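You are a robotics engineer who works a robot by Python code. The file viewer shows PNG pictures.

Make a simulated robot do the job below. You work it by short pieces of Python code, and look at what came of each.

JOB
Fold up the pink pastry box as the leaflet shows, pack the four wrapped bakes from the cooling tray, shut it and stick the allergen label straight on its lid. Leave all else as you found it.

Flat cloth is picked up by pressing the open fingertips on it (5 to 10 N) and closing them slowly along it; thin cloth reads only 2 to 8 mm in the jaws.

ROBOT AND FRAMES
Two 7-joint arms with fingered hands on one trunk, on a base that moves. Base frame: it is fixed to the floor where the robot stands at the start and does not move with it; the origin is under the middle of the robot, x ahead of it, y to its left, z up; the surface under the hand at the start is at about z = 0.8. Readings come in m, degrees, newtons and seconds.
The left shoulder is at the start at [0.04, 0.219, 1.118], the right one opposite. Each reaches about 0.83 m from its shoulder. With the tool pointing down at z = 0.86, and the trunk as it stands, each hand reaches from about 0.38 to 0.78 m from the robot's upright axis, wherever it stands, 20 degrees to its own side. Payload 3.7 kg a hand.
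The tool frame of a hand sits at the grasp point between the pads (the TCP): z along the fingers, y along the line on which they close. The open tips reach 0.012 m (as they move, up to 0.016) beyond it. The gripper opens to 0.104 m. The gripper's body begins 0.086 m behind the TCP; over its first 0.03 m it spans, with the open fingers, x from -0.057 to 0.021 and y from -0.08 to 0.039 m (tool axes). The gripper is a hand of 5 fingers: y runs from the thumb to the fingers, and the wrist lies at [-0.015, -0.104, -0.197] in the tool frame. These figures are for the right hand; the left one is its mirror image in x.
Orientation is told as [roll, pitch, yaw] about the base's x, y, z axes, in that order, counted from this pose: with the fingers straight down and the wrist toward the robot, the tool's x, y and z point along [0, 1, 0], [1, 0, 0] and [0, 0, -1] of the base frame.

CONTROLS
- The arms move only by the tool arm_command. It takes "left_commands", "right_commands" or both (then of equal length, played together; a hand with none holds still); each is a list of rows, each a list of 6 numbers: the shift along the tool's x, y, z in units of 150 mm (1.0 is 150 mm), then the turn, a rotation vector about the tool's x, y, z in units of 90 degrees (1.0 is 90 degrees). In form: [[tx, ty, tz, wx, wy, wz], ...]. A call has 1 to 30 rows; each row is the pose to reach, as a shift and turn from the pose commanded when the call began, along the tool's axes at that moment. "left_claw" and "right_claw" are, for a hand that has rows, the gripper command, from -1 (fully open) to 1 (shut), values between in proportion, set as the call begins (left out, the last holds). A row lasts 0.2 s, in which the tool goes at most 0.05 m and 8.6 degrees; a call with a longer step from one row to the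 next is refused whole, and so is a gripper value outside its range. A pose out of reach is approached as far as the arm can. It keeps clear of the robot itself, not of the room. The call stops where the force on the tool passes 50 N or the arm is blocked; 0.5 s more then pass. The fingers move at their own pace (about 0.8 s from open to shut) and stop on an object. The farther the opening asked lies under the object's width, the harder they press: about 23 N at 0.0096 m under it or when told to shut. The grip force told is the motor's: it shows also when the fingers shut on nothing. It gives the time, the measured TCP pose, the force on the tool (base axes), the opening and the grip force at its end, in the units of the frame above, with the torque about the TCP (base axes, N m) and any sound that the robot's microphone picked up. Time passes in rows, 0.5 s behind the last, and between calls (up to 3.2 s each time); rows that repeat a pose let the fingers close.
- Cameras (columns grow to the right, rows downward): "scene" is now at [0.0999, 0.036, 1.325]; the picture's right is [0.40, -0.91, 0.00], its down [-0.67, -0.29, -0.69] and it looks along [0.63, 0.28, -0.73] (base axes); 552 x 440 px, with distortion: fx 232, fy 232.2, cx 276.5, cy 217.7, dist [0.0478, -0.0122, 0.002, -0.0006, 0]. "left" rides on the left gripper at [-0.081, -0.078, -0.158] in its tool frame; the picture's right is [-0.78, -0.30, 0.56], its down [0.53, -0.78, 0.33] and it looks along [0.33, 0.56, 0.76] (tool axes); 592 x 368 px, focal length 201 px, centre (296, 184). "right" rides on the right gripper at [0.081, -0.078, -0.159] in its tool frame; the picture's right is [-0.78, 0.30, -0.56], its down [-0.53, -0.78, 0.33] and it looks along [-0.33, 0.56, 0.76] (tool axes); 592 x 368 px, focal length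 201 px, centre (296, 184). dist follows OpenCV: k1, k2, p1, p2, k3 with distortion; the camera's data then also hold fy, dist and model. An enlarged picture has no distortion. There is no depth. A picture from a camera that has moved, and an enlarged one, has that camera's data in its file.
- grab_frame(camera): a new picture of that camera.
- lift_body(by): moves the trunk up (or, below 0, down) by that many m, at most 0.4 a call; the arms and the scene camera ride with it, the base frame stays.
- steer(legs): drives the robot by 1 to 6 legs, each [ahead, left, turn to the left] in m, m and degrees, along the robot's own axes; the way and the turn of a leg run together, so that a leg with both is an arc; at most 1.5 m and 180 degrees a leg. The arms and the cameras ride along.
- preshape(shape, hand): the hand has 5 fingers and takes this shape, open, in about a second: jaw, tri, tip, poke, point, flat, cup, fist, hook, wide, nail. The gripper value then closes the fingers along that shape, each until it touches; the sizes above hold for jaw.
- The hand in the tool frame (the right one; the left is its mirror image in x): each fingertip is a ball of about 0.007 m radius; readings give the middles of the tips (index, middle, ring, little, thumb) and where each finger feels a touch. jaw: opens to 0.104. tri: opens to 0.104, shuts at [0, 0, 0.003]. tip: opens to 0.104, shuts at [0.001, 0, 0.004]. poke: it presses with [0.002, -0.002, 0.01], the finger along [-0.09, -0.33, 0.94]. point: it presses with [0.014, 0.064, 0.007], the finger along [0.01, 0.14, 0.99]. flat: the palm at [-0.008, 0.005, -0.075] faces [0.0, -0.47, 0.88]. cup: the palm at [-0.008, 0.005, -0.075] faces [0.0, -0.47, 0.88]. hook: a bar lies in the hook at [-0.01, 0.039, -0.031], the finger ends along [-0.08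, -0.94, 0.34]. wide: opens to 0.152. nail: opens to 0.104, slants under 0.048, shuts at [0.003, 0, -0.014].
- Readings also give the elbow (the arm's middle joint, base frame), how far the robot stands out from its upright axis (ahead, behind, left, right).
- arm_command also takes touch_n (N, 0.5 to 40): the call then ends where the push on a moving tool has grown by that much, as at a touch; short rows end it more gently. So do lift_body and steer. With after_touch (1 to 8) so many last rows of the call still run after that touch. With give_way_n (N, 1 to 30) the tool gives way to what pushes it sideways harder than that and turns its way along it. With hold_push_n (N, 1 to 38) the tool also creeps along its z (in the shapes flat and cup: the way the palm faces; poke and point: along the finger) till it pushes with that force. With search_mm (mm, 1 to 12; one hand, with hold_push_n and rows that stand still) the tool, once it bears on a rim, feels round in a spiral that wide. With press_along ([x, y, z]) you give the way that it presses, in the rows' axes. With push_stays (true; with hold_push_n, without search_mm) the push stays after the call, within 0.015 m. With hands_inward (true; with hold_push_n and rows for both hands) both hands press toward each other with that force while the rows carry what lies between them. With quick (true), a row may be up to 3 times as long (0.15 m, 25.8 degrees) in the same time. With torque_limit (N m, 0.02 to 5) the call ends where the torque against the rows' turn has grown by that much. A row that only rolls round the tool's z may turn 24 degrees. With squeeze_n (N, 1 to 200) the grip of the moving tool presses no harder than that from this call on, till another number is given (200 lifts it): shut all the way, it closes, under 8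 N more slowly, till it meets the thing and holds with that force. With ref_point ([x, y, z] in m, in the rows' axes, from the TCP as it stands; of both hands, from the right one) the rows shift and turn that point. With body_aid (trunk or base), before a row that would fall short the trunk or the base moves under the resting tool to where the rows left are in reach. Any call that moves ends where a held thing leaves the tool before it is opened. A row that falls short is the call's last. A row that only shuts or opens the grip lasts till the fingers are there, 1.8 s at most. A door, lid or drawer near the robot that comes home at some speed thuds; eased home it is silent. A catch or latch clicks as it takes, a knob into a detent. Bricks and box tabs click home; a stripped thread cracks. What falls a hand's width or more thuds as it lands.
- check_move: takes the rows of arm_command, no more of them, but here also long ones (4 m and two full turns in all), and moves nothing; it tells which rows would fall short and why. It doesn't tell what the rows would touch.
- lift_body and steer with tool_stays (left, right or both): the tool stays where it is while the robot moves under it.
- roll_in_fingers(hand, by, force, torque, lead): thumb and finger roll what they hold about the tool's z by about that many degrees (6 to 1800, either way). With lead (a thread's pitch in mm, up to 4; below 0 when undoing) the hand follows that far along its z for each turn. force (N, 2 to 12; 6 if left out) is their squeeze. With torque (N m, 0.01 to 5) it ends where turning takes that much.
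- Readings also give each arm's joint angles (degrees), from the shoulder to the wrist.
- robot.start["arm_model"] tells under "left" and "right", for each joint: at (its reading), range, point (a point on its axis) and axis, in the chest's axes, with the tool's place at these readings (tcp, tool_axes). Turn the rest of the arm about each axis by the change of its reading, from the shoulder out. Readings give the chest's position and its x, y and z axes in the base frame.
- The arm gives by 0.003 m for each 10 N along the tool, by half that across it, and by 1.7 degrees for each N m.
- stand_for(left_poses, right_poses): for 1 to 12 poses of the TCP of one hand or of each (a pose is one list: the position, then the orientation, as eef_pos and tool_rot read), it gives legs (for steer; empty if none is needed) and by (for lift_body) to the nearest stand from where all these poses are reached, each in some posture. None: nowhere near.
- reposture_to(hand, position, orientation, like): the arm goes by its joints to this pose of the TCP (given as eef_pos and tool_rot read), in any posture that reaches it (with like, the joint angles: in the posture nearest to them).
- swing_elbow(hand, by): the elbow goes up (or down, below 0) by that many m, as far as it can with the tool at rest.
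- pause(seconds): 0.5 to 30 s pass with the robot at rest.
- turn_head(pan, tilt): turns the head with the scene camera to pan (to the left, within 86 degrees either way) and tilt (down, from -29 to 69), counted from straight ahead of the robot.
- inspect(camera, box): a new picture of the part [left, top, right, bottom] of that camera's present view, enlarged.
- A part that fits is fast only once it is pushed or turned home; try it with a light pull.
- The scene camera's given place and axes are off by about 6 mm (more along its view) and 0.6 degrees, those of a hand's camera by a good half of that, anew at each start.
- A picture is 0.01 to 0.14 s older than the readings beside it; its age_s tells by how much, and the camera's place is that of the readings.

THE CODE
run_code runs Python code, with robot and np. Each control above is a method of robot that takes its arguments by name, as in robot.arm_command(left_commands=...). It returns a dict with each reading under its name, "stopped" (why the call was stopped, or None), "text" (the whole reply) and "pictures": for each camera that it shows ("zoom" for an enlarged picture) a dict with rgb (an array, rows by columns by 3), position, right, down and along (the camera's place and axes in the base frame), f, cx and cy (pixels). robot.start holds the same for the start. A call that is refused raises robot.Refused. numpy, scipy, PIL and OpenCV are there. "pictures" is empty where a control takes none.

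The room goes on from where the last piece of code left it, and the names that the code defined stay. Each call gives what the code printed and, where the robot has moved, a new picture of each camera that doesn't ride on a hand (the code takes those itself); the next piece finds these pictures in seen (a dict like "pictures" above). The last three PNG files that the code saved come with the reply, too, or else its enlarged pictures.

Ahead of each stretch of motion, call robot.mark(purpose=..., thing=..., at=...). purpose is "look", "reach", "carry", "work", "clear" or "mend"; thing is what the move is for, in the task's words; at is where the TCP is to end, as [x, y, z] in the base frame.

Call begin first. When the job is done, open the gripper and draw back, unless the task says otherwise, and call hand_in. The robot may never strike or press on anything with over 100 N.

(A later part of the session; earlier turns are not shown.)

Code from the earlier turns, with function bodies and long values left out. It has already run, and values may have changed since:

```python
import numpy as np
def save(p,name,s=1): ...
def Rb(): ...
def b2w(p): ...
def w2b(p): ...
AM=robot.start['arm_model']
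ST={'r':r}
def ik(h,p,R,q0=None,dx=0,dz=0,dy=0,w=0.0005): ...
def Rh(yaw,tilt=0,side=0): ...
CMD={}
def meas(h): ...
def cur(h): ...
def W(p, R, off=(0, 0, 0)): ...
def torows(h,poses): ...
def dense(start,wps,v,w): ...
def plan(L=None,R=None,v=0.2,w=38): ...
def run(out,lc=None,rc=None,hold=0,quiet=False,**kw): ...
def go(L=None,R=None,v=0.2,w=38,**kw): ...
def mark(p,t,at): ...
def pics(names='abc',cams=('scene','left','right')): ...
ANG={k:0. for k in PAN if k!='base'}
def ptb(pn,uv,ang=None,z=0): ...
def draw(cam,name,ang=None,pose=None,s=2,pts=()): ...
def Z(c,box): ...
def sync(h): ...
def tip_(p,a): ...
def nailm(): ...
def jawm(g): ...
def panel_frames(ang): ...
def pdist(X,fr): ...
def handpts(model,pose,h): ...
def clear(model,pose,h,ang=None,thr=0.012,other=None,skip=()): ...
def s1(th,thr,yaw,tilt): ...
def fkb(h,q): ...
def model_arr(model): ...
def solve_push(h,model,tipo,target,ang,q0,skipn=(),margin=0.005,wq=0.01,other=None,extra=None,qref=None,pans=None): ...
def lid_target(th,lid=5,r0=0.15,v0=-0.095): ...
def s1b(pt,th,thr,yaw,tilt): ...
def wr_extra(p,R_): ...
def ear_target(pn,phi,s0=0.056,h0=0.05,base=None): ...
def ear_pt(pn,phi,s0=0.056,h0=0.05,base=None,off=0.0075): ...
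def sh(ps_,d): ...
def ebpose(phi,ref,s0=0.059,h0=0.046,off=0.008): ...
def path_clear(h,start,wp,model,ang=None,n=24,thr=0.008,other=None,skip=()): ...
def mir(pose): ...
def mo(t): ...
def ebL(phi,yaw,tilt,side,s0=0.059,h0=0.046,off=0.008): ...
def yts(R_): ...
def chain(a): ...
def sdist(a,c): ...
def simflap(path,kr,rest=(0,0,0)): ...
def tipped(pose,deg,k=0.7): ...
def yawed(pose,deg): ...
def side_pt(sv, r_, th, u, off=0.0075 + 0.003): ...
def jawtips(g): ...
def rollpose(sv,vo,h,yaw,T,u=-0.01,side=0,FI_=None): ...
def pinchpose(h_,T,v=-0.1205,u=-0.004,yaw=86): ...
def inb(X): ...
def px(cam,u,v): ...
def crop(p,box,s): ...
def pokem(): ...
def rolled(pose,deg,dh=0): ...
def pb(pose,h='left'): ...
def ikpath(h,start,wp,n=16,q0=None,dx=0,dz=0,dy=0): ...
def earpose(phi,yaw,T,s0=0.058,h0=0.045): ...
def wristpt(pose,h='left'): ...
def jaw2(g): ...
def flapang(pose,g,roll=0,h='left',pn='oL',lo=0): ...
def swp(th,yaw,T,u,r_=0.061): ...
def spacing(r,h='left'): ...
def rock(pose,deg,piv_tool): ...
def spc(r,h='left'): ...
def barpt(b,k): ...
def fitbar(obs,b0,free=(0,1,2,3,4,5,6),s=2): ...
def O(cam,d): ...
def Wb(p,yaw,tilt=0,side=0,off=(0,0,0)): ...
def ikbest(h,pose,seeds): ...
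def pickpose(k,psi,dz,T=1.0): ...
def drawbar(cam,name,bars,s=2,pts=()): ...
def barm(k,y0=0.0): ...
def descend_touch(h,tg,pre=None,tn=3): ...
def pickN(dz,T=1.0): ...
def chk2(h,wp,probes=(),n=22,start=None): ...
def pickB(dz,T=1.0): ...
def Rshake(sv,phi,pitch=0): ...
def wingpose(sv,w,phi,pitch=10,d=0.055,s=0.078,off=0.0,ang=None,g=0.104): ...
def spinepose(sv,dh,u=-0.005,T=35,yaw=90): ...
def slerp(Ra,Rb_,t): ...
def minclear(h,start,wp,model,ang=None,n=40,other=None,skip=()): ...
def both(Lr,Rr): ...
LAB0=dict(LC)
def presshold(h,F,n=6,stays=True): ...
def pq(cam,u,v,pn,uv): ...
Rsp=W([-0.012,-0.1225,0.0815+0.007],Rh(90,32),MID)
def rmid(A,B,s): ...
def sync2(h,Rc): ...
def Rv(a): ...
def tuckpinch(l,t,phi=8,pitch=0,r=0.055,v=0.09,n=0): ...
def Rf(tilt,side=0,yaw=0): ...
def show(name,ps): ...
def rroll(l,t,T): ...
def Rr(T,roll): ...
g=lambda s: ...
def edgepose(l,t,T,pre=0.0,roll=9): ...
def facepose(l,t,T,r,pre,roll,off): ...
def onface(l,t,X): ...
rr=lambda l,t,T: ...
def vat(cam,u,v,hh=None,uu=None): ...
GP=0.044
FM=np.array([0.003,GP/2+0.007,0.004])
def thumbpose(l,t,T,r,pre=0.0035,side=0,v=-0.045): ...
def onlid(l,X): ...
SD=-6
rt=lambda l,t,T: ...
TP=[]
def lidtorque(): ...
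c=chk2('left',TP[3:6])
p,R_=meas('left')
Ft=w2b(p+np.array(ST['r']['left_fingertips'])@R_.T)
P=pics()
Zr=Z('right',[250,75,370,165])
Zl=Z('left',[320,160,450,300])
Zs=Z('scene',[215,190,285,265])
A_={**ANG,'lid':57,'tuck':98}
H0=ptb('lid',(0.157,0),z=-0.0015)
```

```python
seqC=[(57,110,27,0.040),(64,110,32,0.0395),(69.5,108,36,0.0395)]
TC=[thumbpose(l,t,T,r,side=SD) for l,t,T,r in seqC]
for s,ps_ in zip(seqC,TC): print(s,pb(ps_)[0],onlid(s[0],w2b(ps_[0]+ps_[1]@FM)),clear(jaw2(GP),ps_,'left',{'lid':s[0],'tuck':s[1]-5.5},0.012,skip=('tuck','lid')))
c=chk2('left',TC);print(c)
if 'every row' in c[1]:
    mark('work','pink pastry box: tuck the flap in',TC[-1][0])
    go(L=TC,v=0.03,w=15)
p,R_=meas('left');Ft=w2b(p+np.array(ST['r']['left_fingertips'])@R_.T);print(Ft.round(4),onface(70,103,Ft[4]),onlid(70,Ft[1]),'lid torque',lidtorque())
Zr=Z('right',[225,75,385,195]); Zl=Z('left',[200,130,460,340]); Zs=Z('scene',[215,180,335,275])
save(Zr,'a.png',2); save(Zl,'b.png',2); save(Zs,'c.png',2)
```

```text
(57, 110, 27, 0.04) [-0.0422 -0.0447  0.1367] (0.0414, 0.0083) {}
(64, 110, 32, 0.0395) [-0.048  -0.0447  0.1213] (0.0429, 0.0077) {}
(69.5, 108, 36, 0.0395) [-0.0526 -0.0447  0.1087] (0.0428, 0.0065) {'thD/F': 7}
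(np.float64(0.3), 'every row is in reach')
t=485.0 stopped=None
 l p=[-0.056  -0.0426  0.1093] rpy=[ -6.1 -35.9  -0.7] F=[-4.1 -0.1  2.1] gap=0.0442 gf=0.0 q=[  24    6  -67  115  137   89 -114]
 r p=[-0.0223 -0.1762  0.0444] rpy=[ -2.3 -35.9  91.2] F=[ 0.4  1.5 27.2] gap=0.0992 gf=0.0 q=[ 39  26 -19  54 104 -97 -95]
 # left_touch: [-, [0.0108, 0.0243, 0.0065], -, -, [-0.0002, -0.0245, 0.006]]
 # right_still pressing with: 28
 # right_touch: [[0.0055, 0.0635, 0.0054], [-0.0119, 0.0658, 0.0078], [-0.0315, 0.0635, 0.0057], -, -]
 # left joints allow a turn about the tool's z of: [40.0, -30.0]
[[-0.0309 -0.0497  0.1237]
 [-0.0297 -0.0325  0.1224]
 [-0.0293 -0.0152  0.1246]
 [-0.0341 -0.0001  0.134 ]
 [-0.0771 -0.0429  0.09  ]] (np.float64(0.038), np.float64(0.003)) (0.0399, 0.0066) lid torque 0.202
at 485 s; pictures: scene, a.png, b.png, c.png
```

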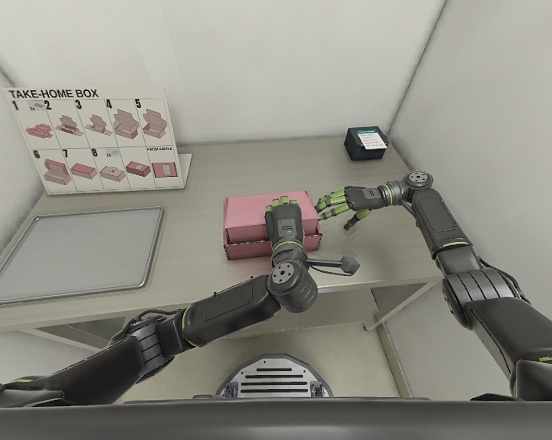

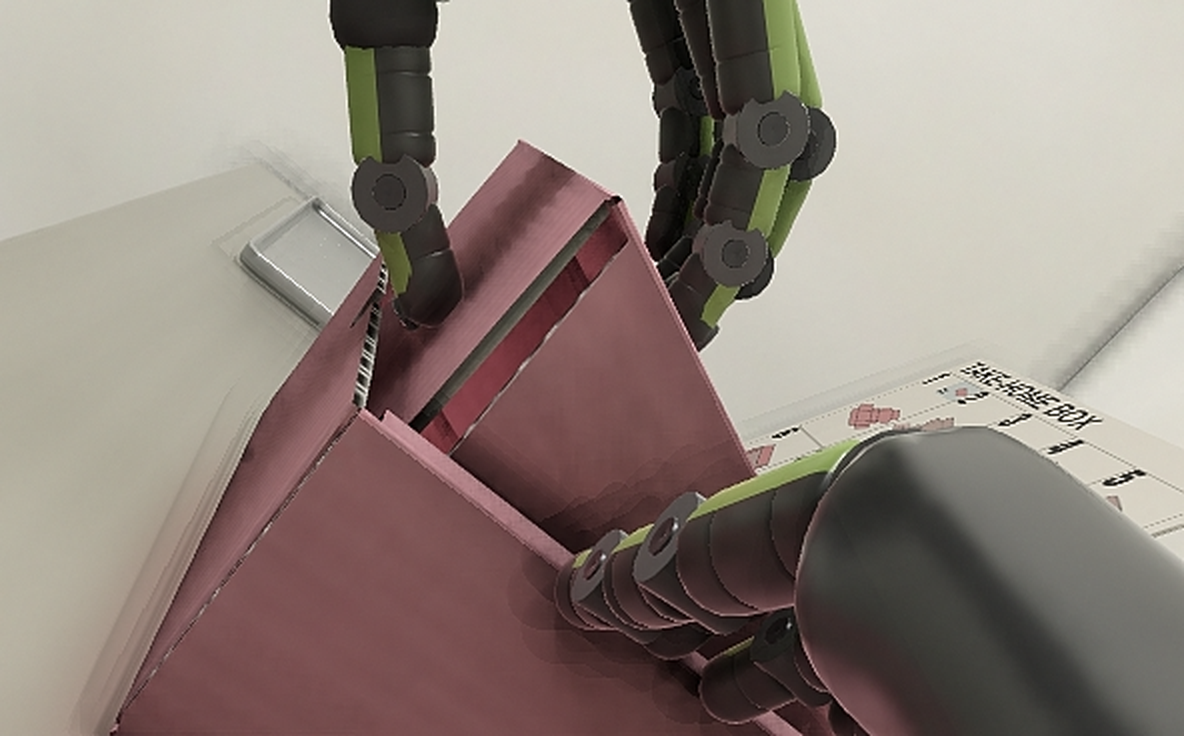

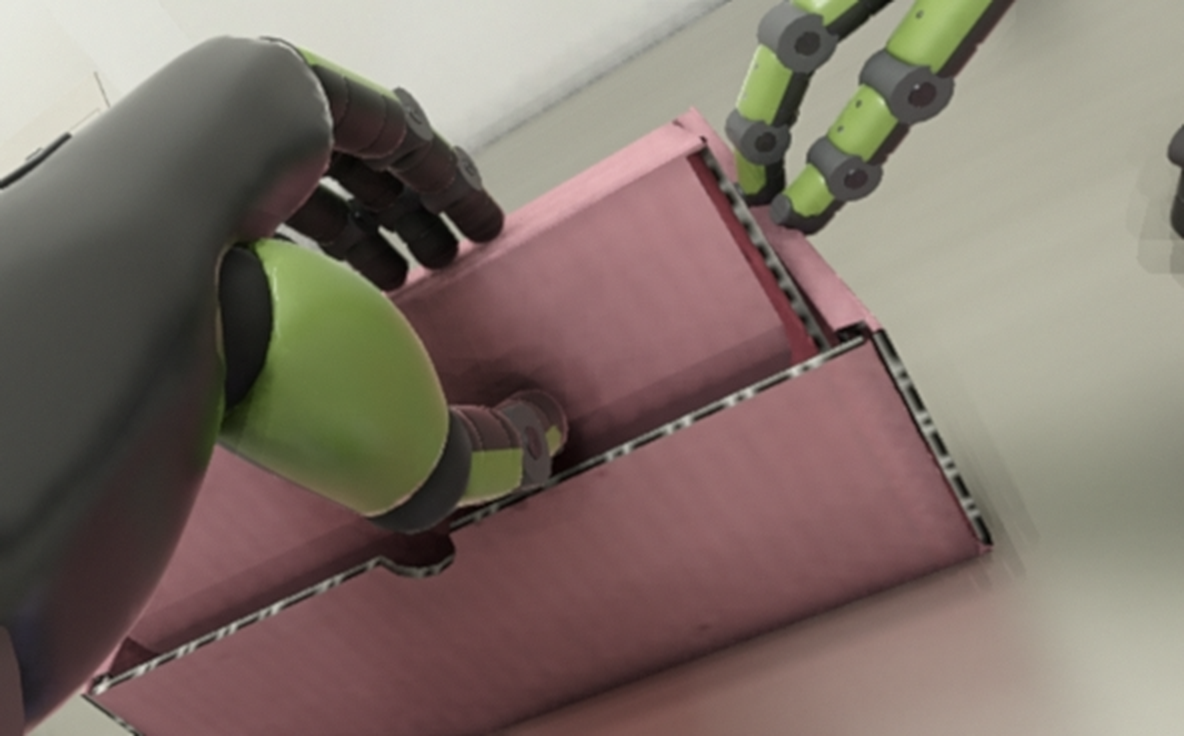

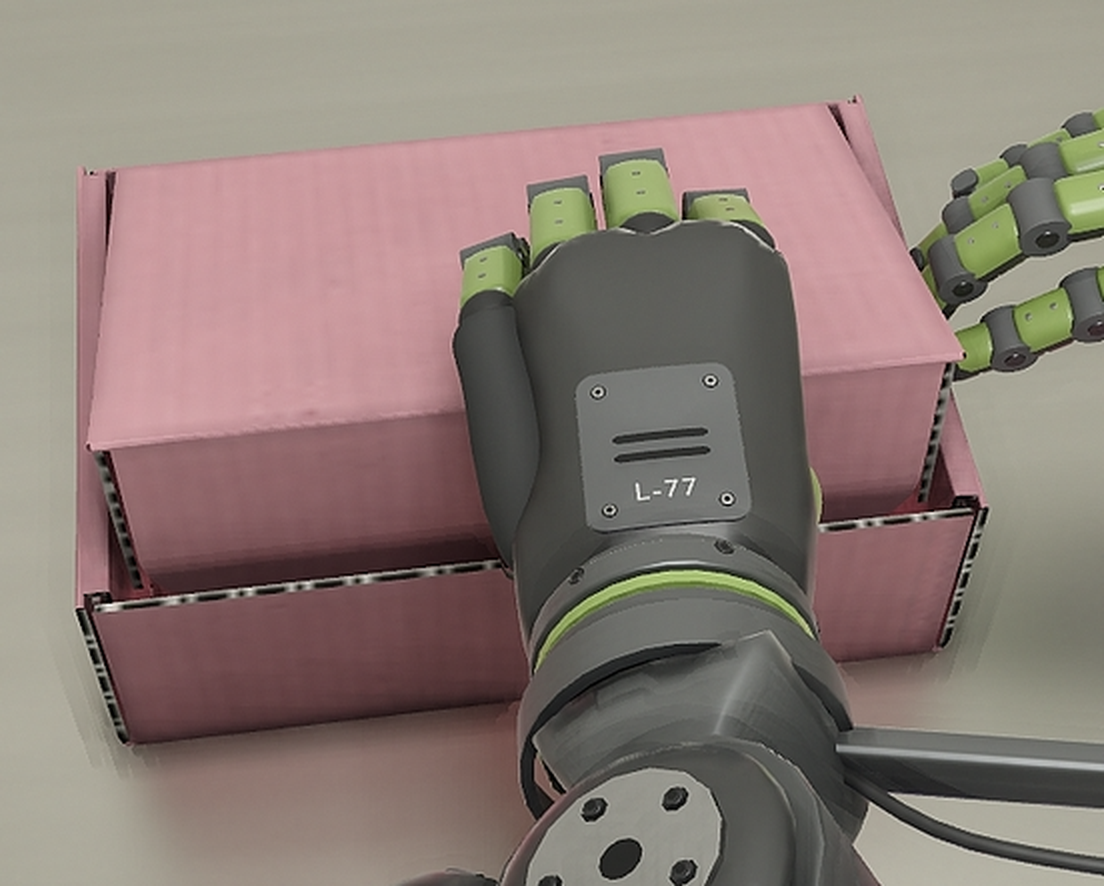

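```python
def lidpose(l,b,T,n=0.0055,v=-0.04):
    return W(ptb('lid',(0.3135-b,v),{**ANG,'lid':l},z=-0.003-n),Rh(0,T,SD),FM)
print(pb(lidpose(70,0.04,36))[0],pb(cur('left'))[0])
seqD=[(70.5,0.031,26),(75,0.024,21),(84,0.021,20)]
TD=[lidpose(*s) for s in seqD];TE=lidpose(94,0.02,20)
for s,ps_ in zip(seqD+[(91,)],TD+[TE]): print(s,pb(ps_)[0],clear(jaw2(GP),ps_,'left',{'lid':s[0],'tuck':98-(s[0]-70)*0.6},0.02,skip=('lid',)))
c=chk2('left',TD+[TE]);print(c)
if 'every row' in c[1]:
    mark('work','pink pastry box: press the lid shut',TE[0])
    go(L=TD,v=0.05,w=25);print('lid torque',lidtorque())
    if not ST['r']['stopped']:
        descend_touch('left',TE,tn=7);print('lid torque',lidtorque())
p,R_=meas('left');Ft=w2b(p+np.array(ST['r']['left_fingertips'])@R_.T);print(Ft.round(4),onlid(89.1,Ft[1]))
Zr=Z('right',[225,75,385,195]); Zl=Z('left',[200,130,460,340]); Zs=Z('scene',[215,180,335,275])
save(Zr,'a.png',2); save(Zl,'b.png',2); save(Zs,'c.png',2)
```

```text
[-0.0559 -0.0426  0.1077] [-0.0526 -0.0447  0.1087]
(70.5, 0.031, 26) [-0.0668 -0.0426  0.1144] {'thD/F': 14, 'liD/tuck': 16, 'thD/tuck': 7}
(75, 0.024, 21) [-0.0776 -0.0426  0.1093] {'thD/F': 18, 'ixD/tuck': 14, 'miD/tuck': 14, 'riD/tuck': 14, 'liD/tuck': 14, 'thD/tuck': 18}
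(84, 0.021, 20) [-0.0852 -0.0426  0.0897] {'thD/F': 17, 'ixD/tuck': 11, 'miD/tuck': 11, 'riD/tuck': 11, 'liD/tuck': 14}
(91,) [-0.0875 -0.0426  0.066 ] {'ixD/F': 16, 'miD/F': 17, 'riD/F': 16, 'liD/F': 15, 'ixD/tuck': 9, 'miD/tuck': 9, 'riD/tuck': 8, 'liD/tuck': 10}
(np.float64(0.6), 'every row is in reach')
t=486.8 stopped=None
 l p=[-0.0865 -0.0407  0.0909] rpy=[ -6.  -20.2  -0.5] F=[0.3 0.5 1.4] gap=0.0440 gf=0.1 q=[  21    2  -61  118  149   98 -120]
 r p=[-0.0222 -0.1763  0.0444] rpy=[ -2.4 -36.   91.3] F=[-0.2  0.5 27.9] gap=0.0992 gf=0.0 q=[ 39  26 -19  54 104 -97 -95]
 # left_touch: [-, [0.0152, 0.026, 0.0101], -, -, -]
 # right_still pressing with: 28
 # right_touch: [[0.0057, 0.0641, 0.0049], [-0.0109, 0.0674, 0.0075], [-0.0313, 0.0651, 0.0059], -, -]
 # left joints allow a turn about the tool's z of: [20.0, -20.0]
lid torque 0.172
t=488.4 stopped=stopped in row 3 (left hand): the force on the tool changed by as much as was asked; the commanded pose now lies on the row's line, as far along as the tool got
 l p=[-0.0877 -0.042   0.077 ] rpy=[ -6.  -20.7  -0.2] F=[-0.4  0.4  2. ] gap=0.0444 gf=0.0 q=[  20    3  -62  117  147   96 -118]
 r p=[-0.0223 -0.1761  0.0444] rpy=[ -2.4 -35.9  91.3] F=[ 0.1  0.6 28.2] gap=0.0992 gf=0.2 q=[ 39  26 -19  54 104 -97 -95]
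 # left_touch: [-, [0.0148, 0.0274, 0.0124], -, -, -]
 # right_still pressing with: 28
 # right_touch: [[0.0062, 0.0641, 0.0059], [-0.0124, 0.0661, 0.0079], [-0.0317, 0.0646, 0.006], -, -]
 # left joints allow a turn about the tool's z of: [20.0, -20.0]
 # stopped in row 3 (left hand): the force on the tool changed by as much as was asked; the commanded pose now lies on the row's line, as far along as the tool got
meas [0.4201 0.2768 0.8805] cmd [0.4211 0.2781 0.8781]
lid torque 0.273
[[-0.0597 -0.049   0.0843]
 [-0.0574 -0.0311  0.0832]
 [-0.0582 -0.0145  0.0849]
 [-0.0605  0.0006  0.0953]
 [-0.1145 -0.0425  0.0636]] (0.0213, 0.0051)
at 488 s; pictures: scene, a.png, b.png, c.png
```

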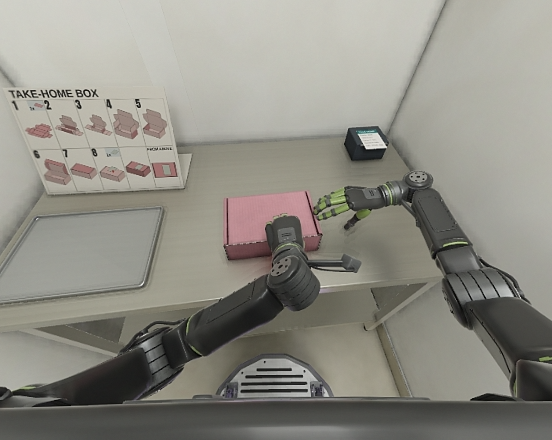

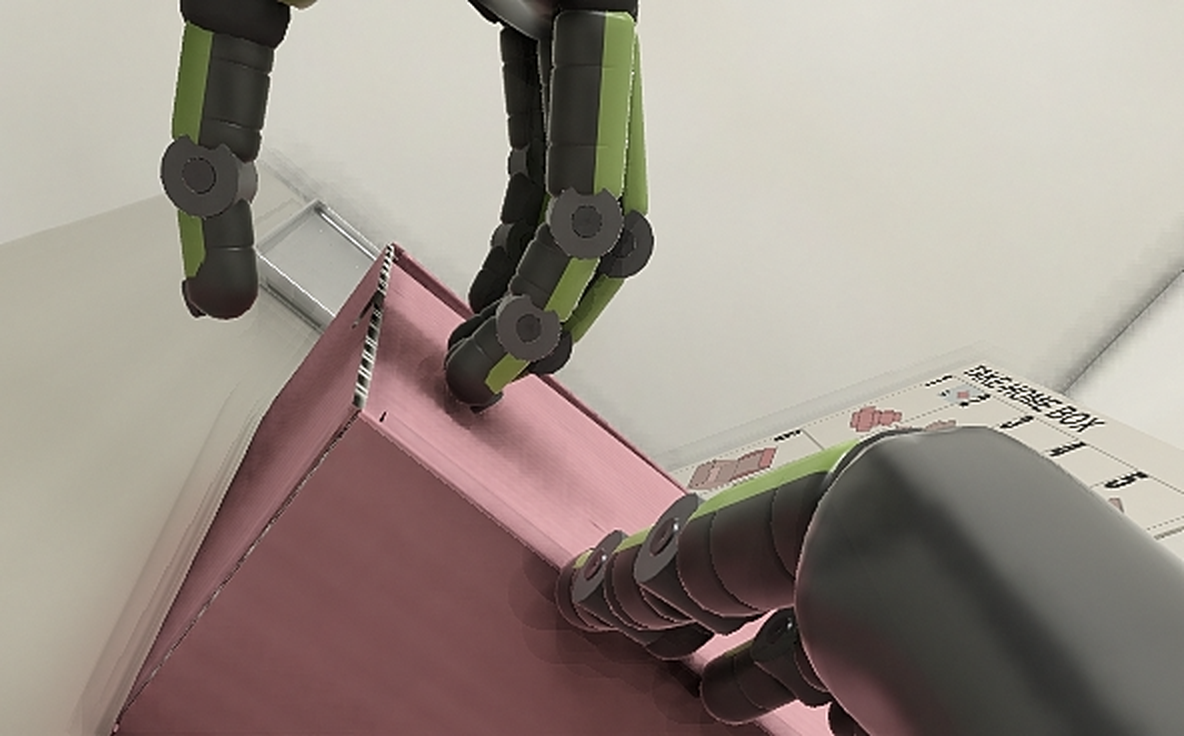

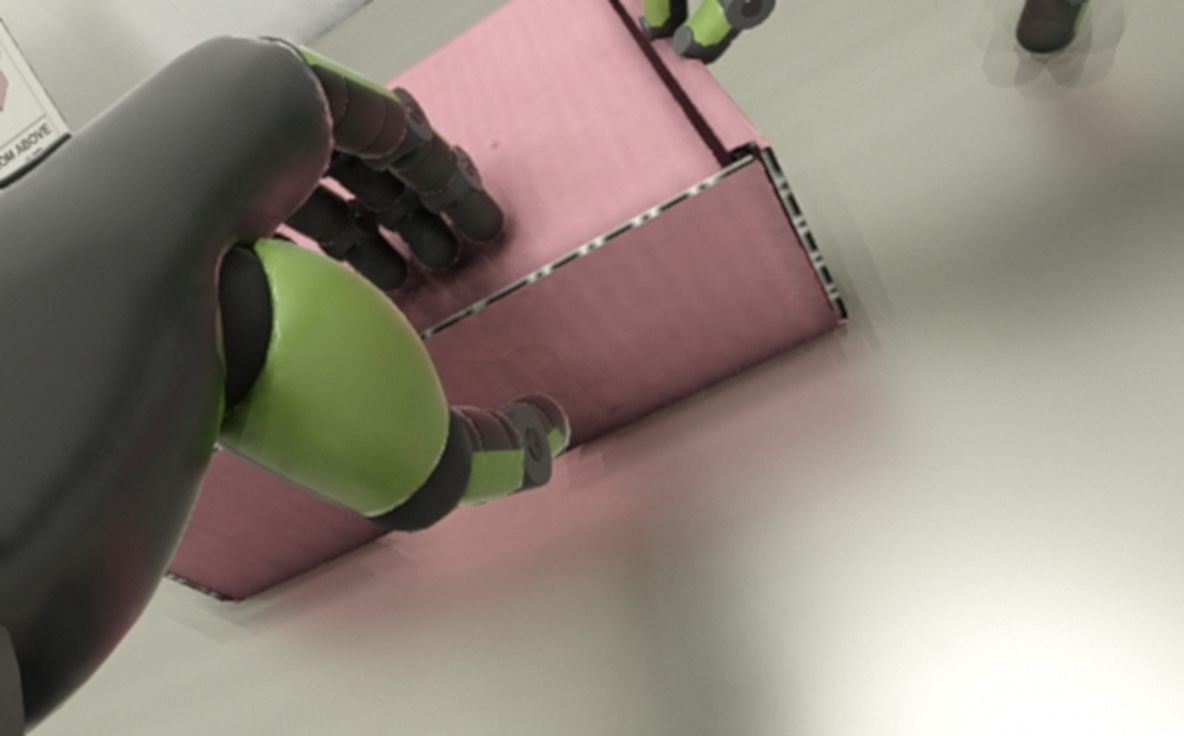

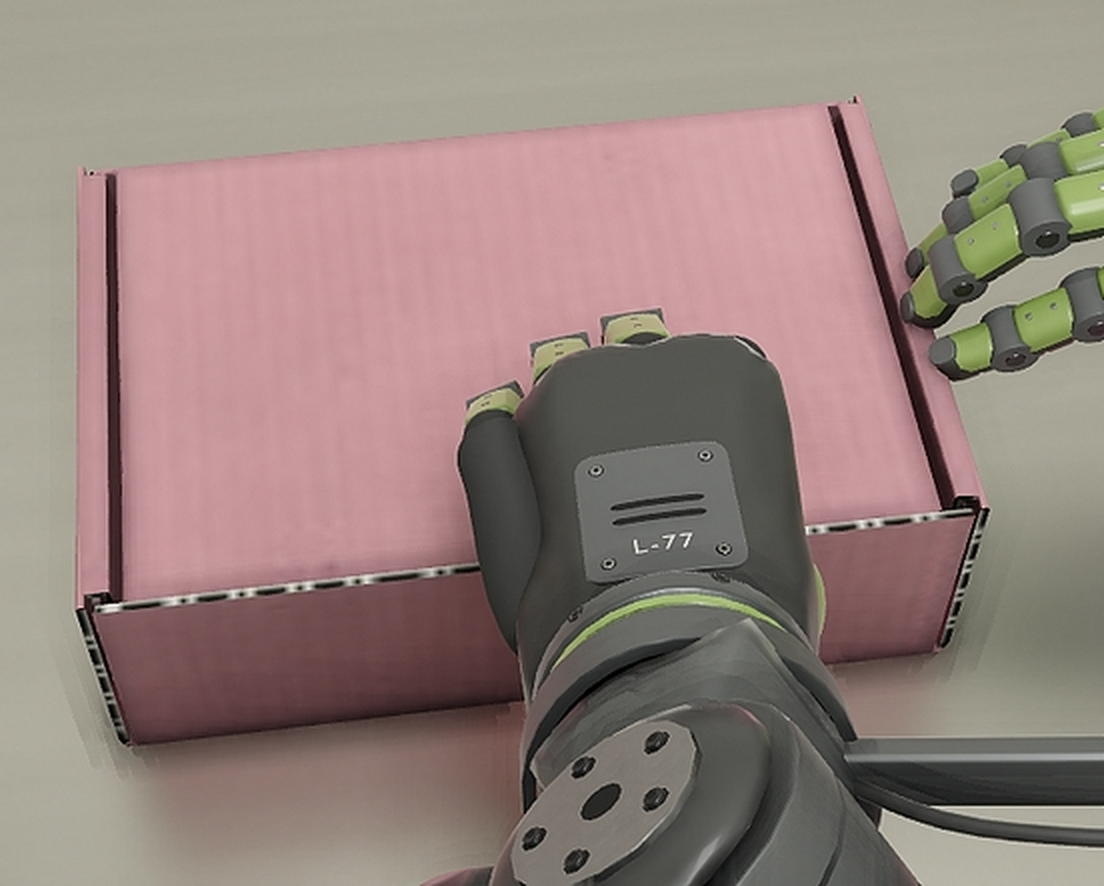

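```python
Lu=(cur('left')[0]+Rb()@np.array([0.0,0.015,0.06]),cur('left')[1])
mark('clear','pink pastry box: lid',Lu[0])
go(L=[Lu],v=0.08)
Zr=Z('right',[225,75,385,195]); Zl=Z('left',[200,130,460,340]); Zs=Z('scene',[215,180,335,275])
save(Zr,'a.png',2); save(Zl,'b.png',2); save(Zs,'c.png',2)
```

```text
t=490.3 stopped=None
 l p=[-0.0867 -0.0254  0.1345] rpy=[ -5.9 -20.1  -0.3] F=[0.7 0.4 0.1] gap=0.0440 gf=0.0 q=[  23   -1  -57  124  150  104 -128]
 r p=[-0.0218 -0.1763  0.0444] rpy=[ -2.4 -36.   91.2] F=[ 0.3  1.4 28.2] gap=0.0992 gf=0.0 q=[ 39  26 -19  54 104 -97 -95]
 # right_still pressing with: 28
 # right_touch: [[0.006, 0.0629, 0.0052], [-0.0114, 0.066, 0.0081], [-0.0315, 0.0638, 0.0061], -, -]
 # left joints allow a turn about the tool's z of: [20.0, -10.0]
at 490 s; pictures: scene, a.png, b.png, c.png
```

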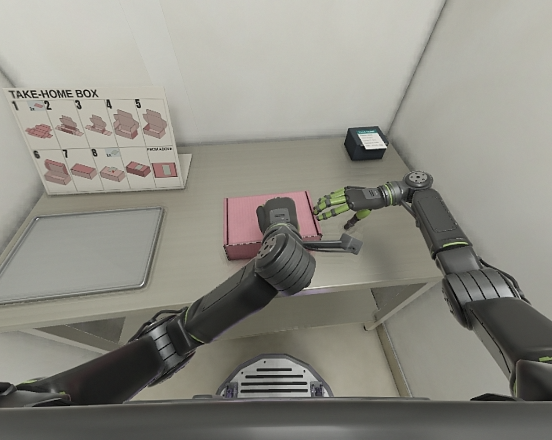

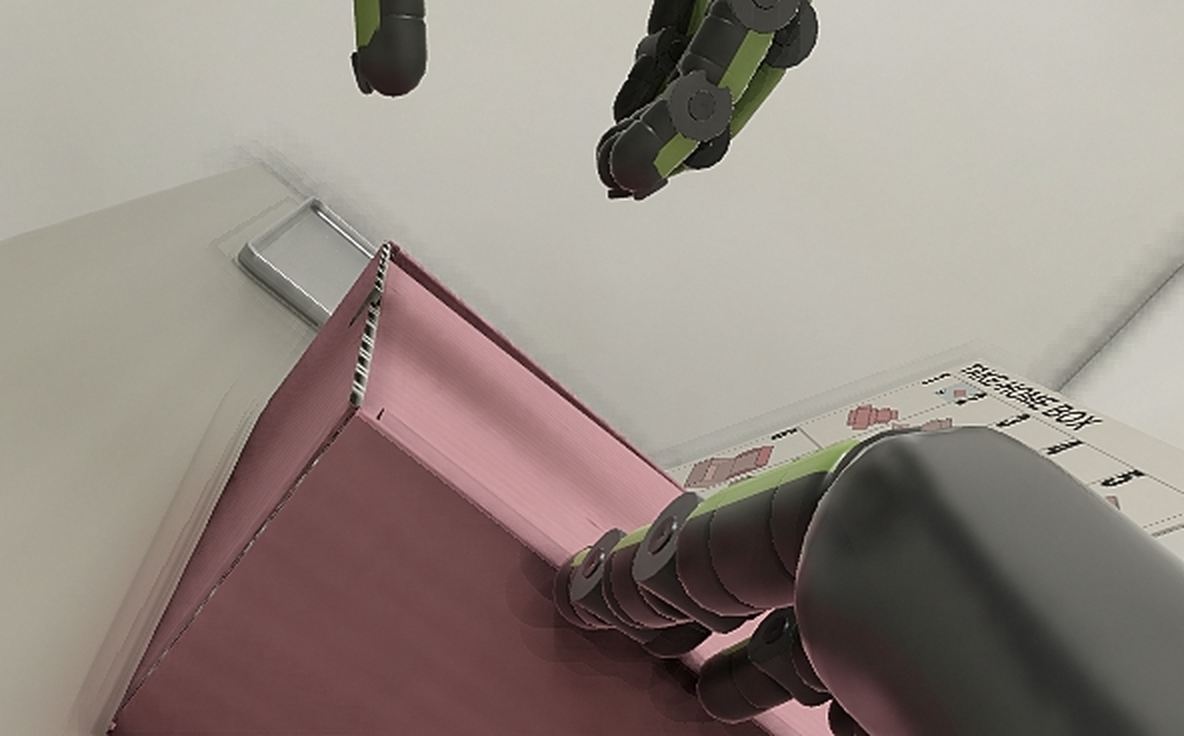

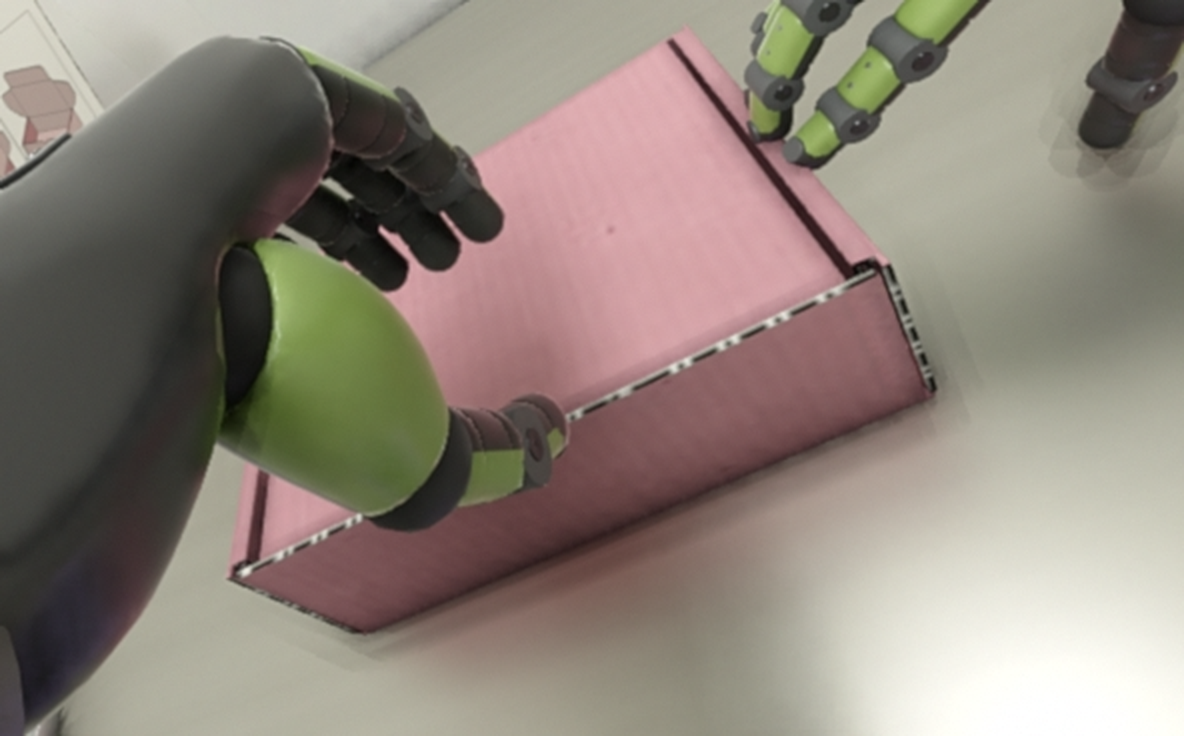

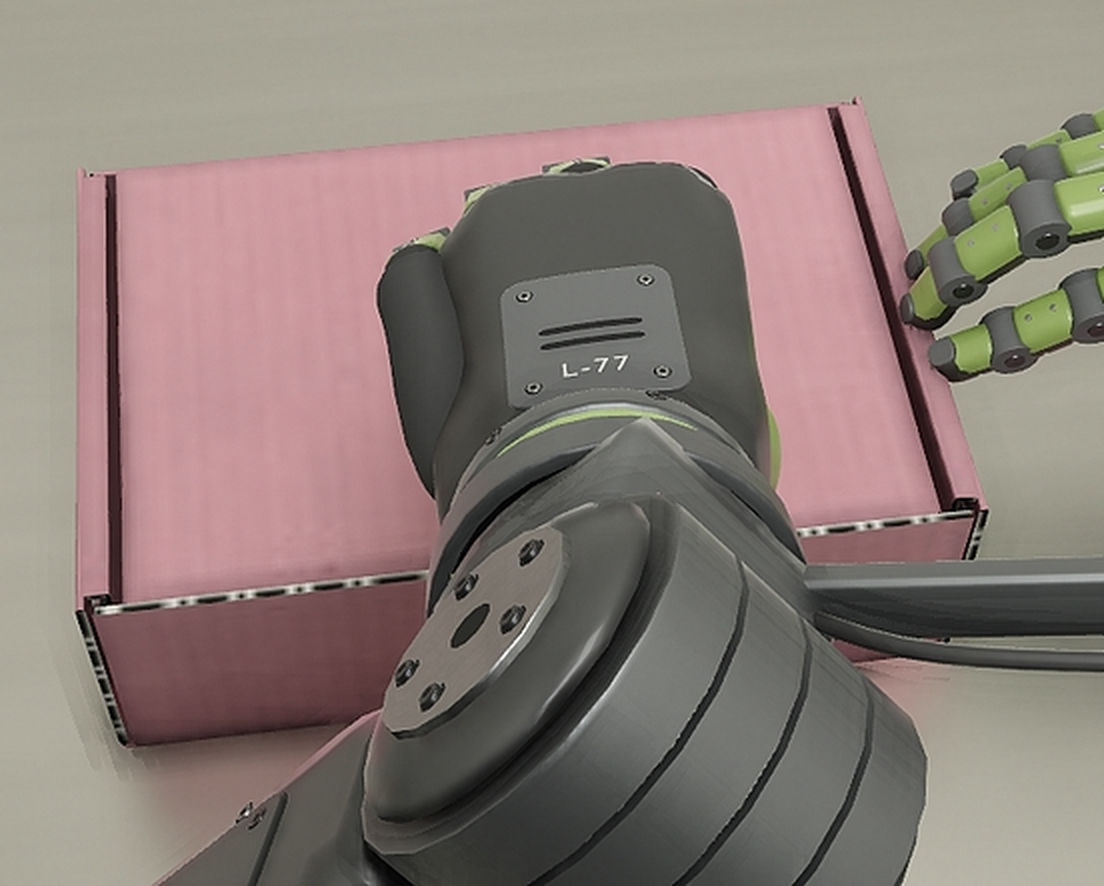

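```python
ANG.update(lid=89.3,tuck=87,wR=90)
ZsShut=Zs
LF=(LAB0['FL']+LAB0['FR'])/2;LY=12.9
def labgrasp(T,back=0.0,dz=0,yaw=None,depth=0.012):
    yaw=LY if yaw is None else yaw
    d=np.array([np.cos(np.radians(LY)),np.sin(np.radians(LY)),0])
    return Wb(LF+d*(depth-back)+[0,0,dz],yaw,T,0,(0,0,0.003))
def place(T,hh,u=-0.045): return W([u,-0.019,hh],Rh(0,T),(0,0,0.003))
sR=[ST['r']['right_joint angles'],[40,10,-10,40,100,-40,-90],[30,10,-40,60,100,40,-90],[20,20,-20,60,10,20,10]]
for dz in (0,-0.1,-0.15,-0.2,-0.25):
  for dx in (0,0.03):
    out=[]
    for ps_ in (labgrasp(62),place(62,0.125),place(80,0.10)):
        b=[]
        for q0 in sR:
            q,e,ed,J=ik('right',*ps_,q0=q0,dz=dz,dx=dx);rg=np.array(AM['right']['range'])
            b.append((round(e,3),-int(np.min([q-rg[:,0],rg[:,1]-q])),q.round().astype(int).tolist(),round(J[3][2],2)))
        out.append(sorted(b)[0])
    print(dz,dx,out)
```

```text
0 0 [(np.float64(0.016), -5, [59, 13, 18, 8, 135, -29, -148], np.float64(1.04)), (np.float64(0.0), -27, [-7, 8, -41, 117, 100, 34, -106], np.float64(0.87)), (np.float64(0.0), -41, [7, 18, -60, 98, 70, 59, -66], np.float64(0.88))]
0 0.03 [(np.float64(0.004), -5, [56, 15, 16, 8, 136, -39, -146], np.float64(1.03)), (np.float64(0.0), -23, [-1, 18, -55, 120, 101, 50, -102], np.float64(0.87)), (np.float64(0.0), -42, [5, 20, -63, 101, 70, 62, -68], np.float64(0.88))]
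-0.1 0 [(np.float64(0.0), -20, [60, 23, -35, 22, 4, 25, 38], np.float64(0.95)), (np.float64(0.0), -13, [13, 15, -54, 131, 124, 59, -125], np.float64(0.78)), (np.float64(0.0), -27, [7, 18, -55, 116, 84, 50, -87], np.float64(0.78))]
-0.1 0.03 [(np.float64(0.0), -42, [50, 31, -33, 45, 13, 15, 31], np.float64(0.91)), (np.float64(0.0), -9, [8, 15, -56, 135, 120, 60, -126], np.float64(0.78)), (np.float64(0.0), -24, [4, 20, -58, 120, 82, 52, -89], np.float64(0.78))]
-0.15 0 [(np.float64(0.0), -34, [56, 16, 6, 37, 107, -23, -101], np.float64(0.88)), (np.float64(0.0), -8, [22, 14, -55, 135, 133, 69, -131], np.float64(0.75)), (np.float64(0.0), -20, [8, 15, -52, 124, 94, 47, -101], np.float64(0.73))]
-0.15 0.03 [(np.float64(0.0), -50, [52, 35, -36, 53, 19, 8, 30], np.float64(0.88)), (np.float64(0.0), -4, [18, 13, -58, 140, 128, 71, -134], np.float64(0.74)), (np.float64(0.0), -16, [-16, -5, -35, 127, 69, 17, -92], np.float64(0.72))]
-0.2 0 [(np.float64(0.0), -41, [57, 20, -3, 44, 96, -19, -79], np.float64(0.84)), (np.float64(0.0), -5, [30, 10, -53, 138, 140, 78, -139], np.float64(0.72)), (np.float64(0.0), -14, [12, 12, -51, 130, 106, 47, -115], np.float64(0.68))]
-0.2 0.03 [(np.float64(0.0), -56, [56, 38, -39, 58, 25, 1, 28], np.float64(0.85)), (np.float64(0.0), -1, [26, 7, -55, 143, 136, 79, -143], np.float64(0.7)), (np.float64(0.0), -10, [6, 11, -51, 134, 103, 45, -118], np.float64(0.67))]
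-0.25 0 [(np.float64(0.0), -45, [66, 34, -39, 48, 117, -5, -66], np.float64(0.83)), (np.float64(0.0), -4, [39, 5, -50, 140, 147, 86, -145], np.float64(0.69)), (np.float64(0.0), -9, [12, 2, -44, 134, 120, 43, -136], np.float64(0.62))]
-0.25 0.03 [(np.float64(0.0), -59, [62, 41, -42, 61, 33, -4, 23], np.float64(0.83)), (np.float64(0.0), 0, [11, -23, -41, 144, -39, -66, 0], np.float64(0.65)), (np.float64(0.0), -5, [20, 12, -56, 138, 116, 58, -128], np.float64(0.64))]
at 490 s; pictures: none, as the robot has not moved
```

```python
DZ=0.12
sync2('right',Rsp[1])
Rup=(Rsp[0]+Rb()@np.array([0,-0.006,0.02]),Rsp[1])
Rpg=labgrasp(62,0.075,DZ+0.005)
gR=lambda s:rmid(Rup[1],Rpg[1],s)
wpR=[Rup,(b2w([0.02,-0.25,0.135]),gR(0.3)),Rpg]
Lwait=W([0.0,0.19,0.245],Rh(-70,40))
gL=lambda s:rmid(cur('left')[1],Lwait[1],s)
wpL=[(b2w([-0.03,0.04,0.185]),gL(0.5)),Lwait]
print(pb(Rpg),chk2('right',wpR),chk2('left',wpL))
print(minclear('right',Rup,wpR[1:],jaw2(0.104)),minclear('left',cur('left'),wpL,jaw2(GP)))
q=ikpath('right',Rup,wpR[1:],n=7); print(fkb('right',q)[2].round(2))
q=ikpath('left',cur('left'),wpL,n=7); print(fkb('left',q)[2].round(2))
```

```text
kabsch [89.9 32.1 -1.3] assumed [90. 32. -0.]
(array([ 0.1839, -0.4068,  0.1998]), array([-1.8, 62. , -0. ])) (np.float64(2.8), 'every row is in reach') (np.float64(1.8), "left hand would fall short: row 6, 7, 8, 9, 10, 11, 12, 13, 14, 15, 16, 17, 18, 19, 20, 21, 22 (row 6: the arm would meet the robot's body; short by 0.005 m and 2.0 degre")
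{} {}
0.00 [-0.022 -0.184  0.081] [90. 32. -0.] [ 42  28 -20  60 103 -98 -86] 0.0000 0.0
0.17 [-0.001 -0.22   0.114] [77. 36. -4.] [ 36  32 -11  68 105 -88 -81] 0.0000 0.0
0.33 [ 0.026 -0.257  0.139] [65. 41. -7.] [ 31  33  -4  73 105 -77 -77] 0.0000 0.0
0.50 [ 0.058 -0.295  0.16 ] [51. 47. -9.] [ 28  32   2  76 103 -64 -74] 0.0000 0.0
0.67 [ 0.095 -0.332  0.178] [36. 52. -9.] [ 27  29   6  77  98 -51 -71] 0.0000 0.0
0.83 [ 0.137 -0.369  0.191] [19. 57. -6.] [ 30  25   7  74  91 -36 -69] 0.0000 0.0
1.00 [ 0.184 -0.407  0.2  ] [-2. 62. -0.] [ 36  19   9  66  88 -22 -74] 0.0000 0.0
[[ 0.06  0.12  1.18]
 [ 0.07  0.05  1.18]
 [ 0.13  0.03  1.11]
 [ 0.28 -0.02  0.95]
 [ 0.37 -0.04  0.95]
 [ 0.56 -0.07  1.  ]
 [ 0.61 -0.06  1.01]]
0.00 [-0.086 -0.026  0.135] [-0. 21. -6.] [  23    0  -57  124  150  103 -127] 0.0000 0.0
0.17 [-0.064 -0.012  0.15 ] [-11.  24.  -7.] [  24    9  -52  129  163   92 -132] 0.0000 0.0
0.33 [-0.045  0.011  0.167] [-22.  28.  -7.] [   5  -11  -28  133  164   77 -172] 0.0018 5.3
0.50 [-0.03   0.04   0.185] [-33.  31.  -7.] [   7   -5  -28  135  164   74 -172] 0.0064 18.1
0.67 [-0.018  0.078  0.204] [-45.  34.  -5.] [ 111   56 -132  129  164   28  -64] 0.0000 0.0
0.83 [-0.007  0.129  0.224] [-57.  37.  -3.] [ 101   71 -116  121  159   -2  -72] 0.0000 0.0
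1.00 [0.    0.19  0.245] [-70.  40.  -0.] [ 85  78 -94 108 164 -31 -83] 0.0000 0.0
[[0.03 0.42 1.18]
 [0.02 0.49 1.18]
 [0.03 0.58 1.18]
 [0.07 0.8  1.17]
 [0.16 0.78 1.16]
 [0.34 0.7  1.13]
 [0.37 0.66 1.12]]
at 490 s; pictures: scene
```

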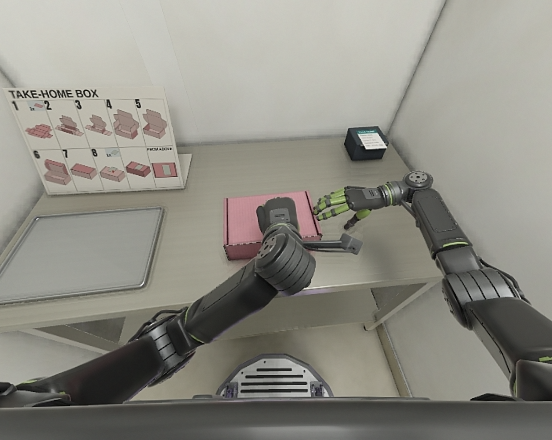

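```python
for mid,end in [(([0.0,0.0,0.18],-18,50),([0.02,0.17,0.245],-70,58)),(([0.01,0.0,0.17],-15,55),([0.03,0.15,0.24],-70,60)),(([0.0,0.0,0.18],-25,55),([0.02,0.17,0.245],-75,52))]:
    wpL=[W(mid[0],Rh(mid[1],mid[2])),W(end[0],Rh(end[1],end[2]))]
    print(mid,end,chk2('left',wpL),minclear('left',cur('left'),wpL,jaw2(GP)))
    q=ikpath('left',cur('left'),wpL,n=9)
```

```text
([0.0, 0.0, 0.18], -18, 50) ([0.02, 0.17, 0.245], -70, 58) (np.float64(2.2), 'every row is in reach') {}
0.00 [-0.086 -0.026  0.135] [-0. 21. -6.] [  23    0  -57  124  150  103 -127] 0.0000 0.0
0.12 [-0.05  -0.022  0.15 ] [-4. 33. -5.] [  25    7  -59  124  146   91 -124] 0.0000 0.0
0.25 [-0.019 -0.013  0.165] [-10.  44.  -4.] [  26   15  -60  123  144   78 -120] 0.0000 0.0
0.38 [-0.001 -0.001  0.179] [-17.  50.  -0.] [  28   22  -59  124  144   68 -118] 0.0000 0.0
0.50 [0.006 0.016 0.193] [-27.  52.   3.] [  30   30  -57  126  150   58 -117] 0.0000 0.0
0.62 [0.012 0.044 0.206] [-37.  54.   5.] [  31   42  -55  128  156   43 -113] 0.0000 0.0
0.75 [0.016 0.079 0.22 ] [-47.  56.   4.] [  31   55  -49  125  161   21 -106] 0.0000 0.0
0.88 [0.019 0.122 0.233] [-58.  57.   3.] [  29   62  -41  116  164   -7 -100] 0.0000 0.0
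1.00 [0.02  0.17  0.245] [-70.  58.   0.] [ 30  64 -36 102 164 -36 -94] 0.0000 0.0
([0.01, 0.0, 0.17], -15, 55) ([0.03, 0.15, 0.24], -70, 60) (np.float64(2.4), 'every row is in reach') {}
0.00 [-0.086 -0.026  0.135] [-0. 21. -6.] [  23    0  -57  124  150  103 -127] 0.0000 0.0
0.12 [-0.046 -0.023  0.145] [-3. 35. -6.] [  24    8  -61  122  143   89 -121] 0.0000 0.0
0.25 [-0.012 -0.014  0.156] [-7. 48. -5.] [  26   15  -63  119  136   76 -114] 0.0000 0.0
0.38 [ 0.008 -0.002  0.168] [-14.  55.  -1.] [  27   21  -63  119  133   67 -110] 0.0000 0.0
0.50 [0.016 0.014 0.181] [-23.  56.   3.] [  30   29  -62  121  138   60 -109] 0.0000 0.0
0.62 [0.022 0.038 0.194] [-33.  57.   5.] [  32   40  -59  124  143   46 -105] 0.0000 0.0
0.75 [0.026 0.069 0.209] [-44.  58.   5.] [ 31  51 -53 123 146  25 -95] 0.0000 0.0
0.88 [0.029 0.107 0.224] [-57.  59.   3.] [ 25  56 -38 115 152  -6 -93] 0.0000 0.0
1.00 [0.03 0.15 0.24] [-70.  60.   0.] [ 30  58 -34 100 159 -36 -92] 0.0000 0.0
([0.0, 0.0, 0.18], -25, 55) ([0.02, 0.17, 0.245], -75, 52) (np.float64(2.4), 'every row is in reach') {}
0.00 [-0.086 -0.026  0.135] [-0. 21. -6.] [  23    0  -57  124  150  103 -127] 0.0000 0.0
0.12 [-0.054 -0.023  0.147] [-4. 35. -6.] [  24    8  -61  124  144   89 -122] 0.0000 0.0
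0.25 [-0.026 -0.017  0.159] [-10.  46.  -5.] [  25   17  -62  123  140   74 -116] 0.0000 0.0
0.38 [-0.006 -0.007  0.172] [-19.  54.  -3.] [  27   25  -61  123  138   61 -111] 0.0000 0.0
0.50 [0.003 0.007 0.186] [-30.  55.   2.] [  30   33  -60  124  145   52 -110] 0.0000 0.0
0.62 [0.01  0.032 0.2  ] [-41.  55.   5.] [  35   44  -59  125  154   38 -108] 0.0000 0.0
0.75 [0.015 0.07  0.214] [-52.  54.   5.] [  39   57  -57  123  161   16 -102] 0.0000 0.0
0.88 [0.019 0.117 0.23 ] [-64.  53.   3.] [ 42  65 -54 114 164 -11 -96] 0.0000 0.0
1.00 [0.02  0.17  0.245] [-75.  52.   0.] [ 47  67 -53  99 164 -41 -90] 0.0000 0.0
at 490 s; pictures: scene
```

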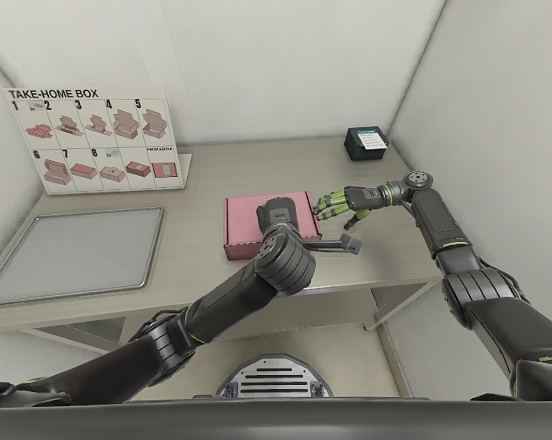

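```python
DZ=0.10
Rpg=labgrasp(62,0.05,DZ+0.004)
gR=lambda s:rmid(Rup[1],Rpg[1],s)
wpR=[Rup,(b2w([0.025,-0.25,0.13]),gR(0.3)),Rpg]
wpL=[W([0.01,0.0,0.17],Rh(-15,55)),W([0.03,0.17,0.23],Rh(-72,58))]
cR=chk2('right',wpR);cL=chk2('left',wpL);print(cR,cL,minclear('right',Rup,wpR[1:],jaw2(0.104)),minclear('right',Rup,wpR[1:],jaw2(0.036)),minclear('left',cur('left'),wpL,jaw2(GP)))
print(robot.check_move(right_commands=torows('right',[dense(cur('right'),wpR,0.2,38)[1](s) for s in np.linspace(0,1,15)[1:]]))['text'])
if 'every row' in cR[1] and 'every row' in cL[1]:
    mark('reach','allergen label',Rpg[0])
    pl=plan(wpL,wpR,0.2,38);k=4
    run({h:v[:k] for h,v in pl.items()},quiet=True) if False else None
    run(pl)
    CMD.pop('right',None);print(sync('right'),pb(cur('right')),pb(Rpg),ST['r']['right_elbow'],ST['r']['left_elbow'])
P=pics()
```

```text
(np.float64(2.8), 'every row is in reach') (np.float64(2.5), 'every row is in reach') {} {} {}
every row is in reach
right fingertips at the last pose, as now bent (base frame): [[0.828, 0.01, 1.034], [0.834, -0.006, 1.038], [0.833, -0.023, 1.034], [0.82, -0.042, 1.039], [0.774, -0.008, 0.928]]
t=494.4 stopped=None
 l p=[0.0353 0.1687 0.2299] rpy=[ -1.5 -57.5 -71.1] F=[-0.1  0.7  0.5] gap=0.0438 gf=0.0 q=[ 24  53 -21  97 143 -46 -79]
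 r p=[ 0.2106 -0.4103  0.1757] rpy=[  0.4 -62.   -2. ] F=[-0.1 -0.1 -1.2] gap=0.0968 gf=0.0 q=[ 41  15  13  55  97 -25 -90]
 # left joints allow a turn about the tool's z of: [140.0, -40.0]
 # right joints allow a turn about the tool's z of: [10.0, -60.0]
[-0.0021  0.0013  0.0023] (array([ 0.2089, -0.4085,  0.178 ]), array([-2. , 62. ,  0.4])) (array([ 0.2089, -0.4076,  0.1788]), array([-1.8, 62. , -0. ])) [0.2975, -0.0077, 0.9628] [0.0898, 0.7521, 1.0055]
at 496 s; pictures: scene, a.png, b.png, c.png
```

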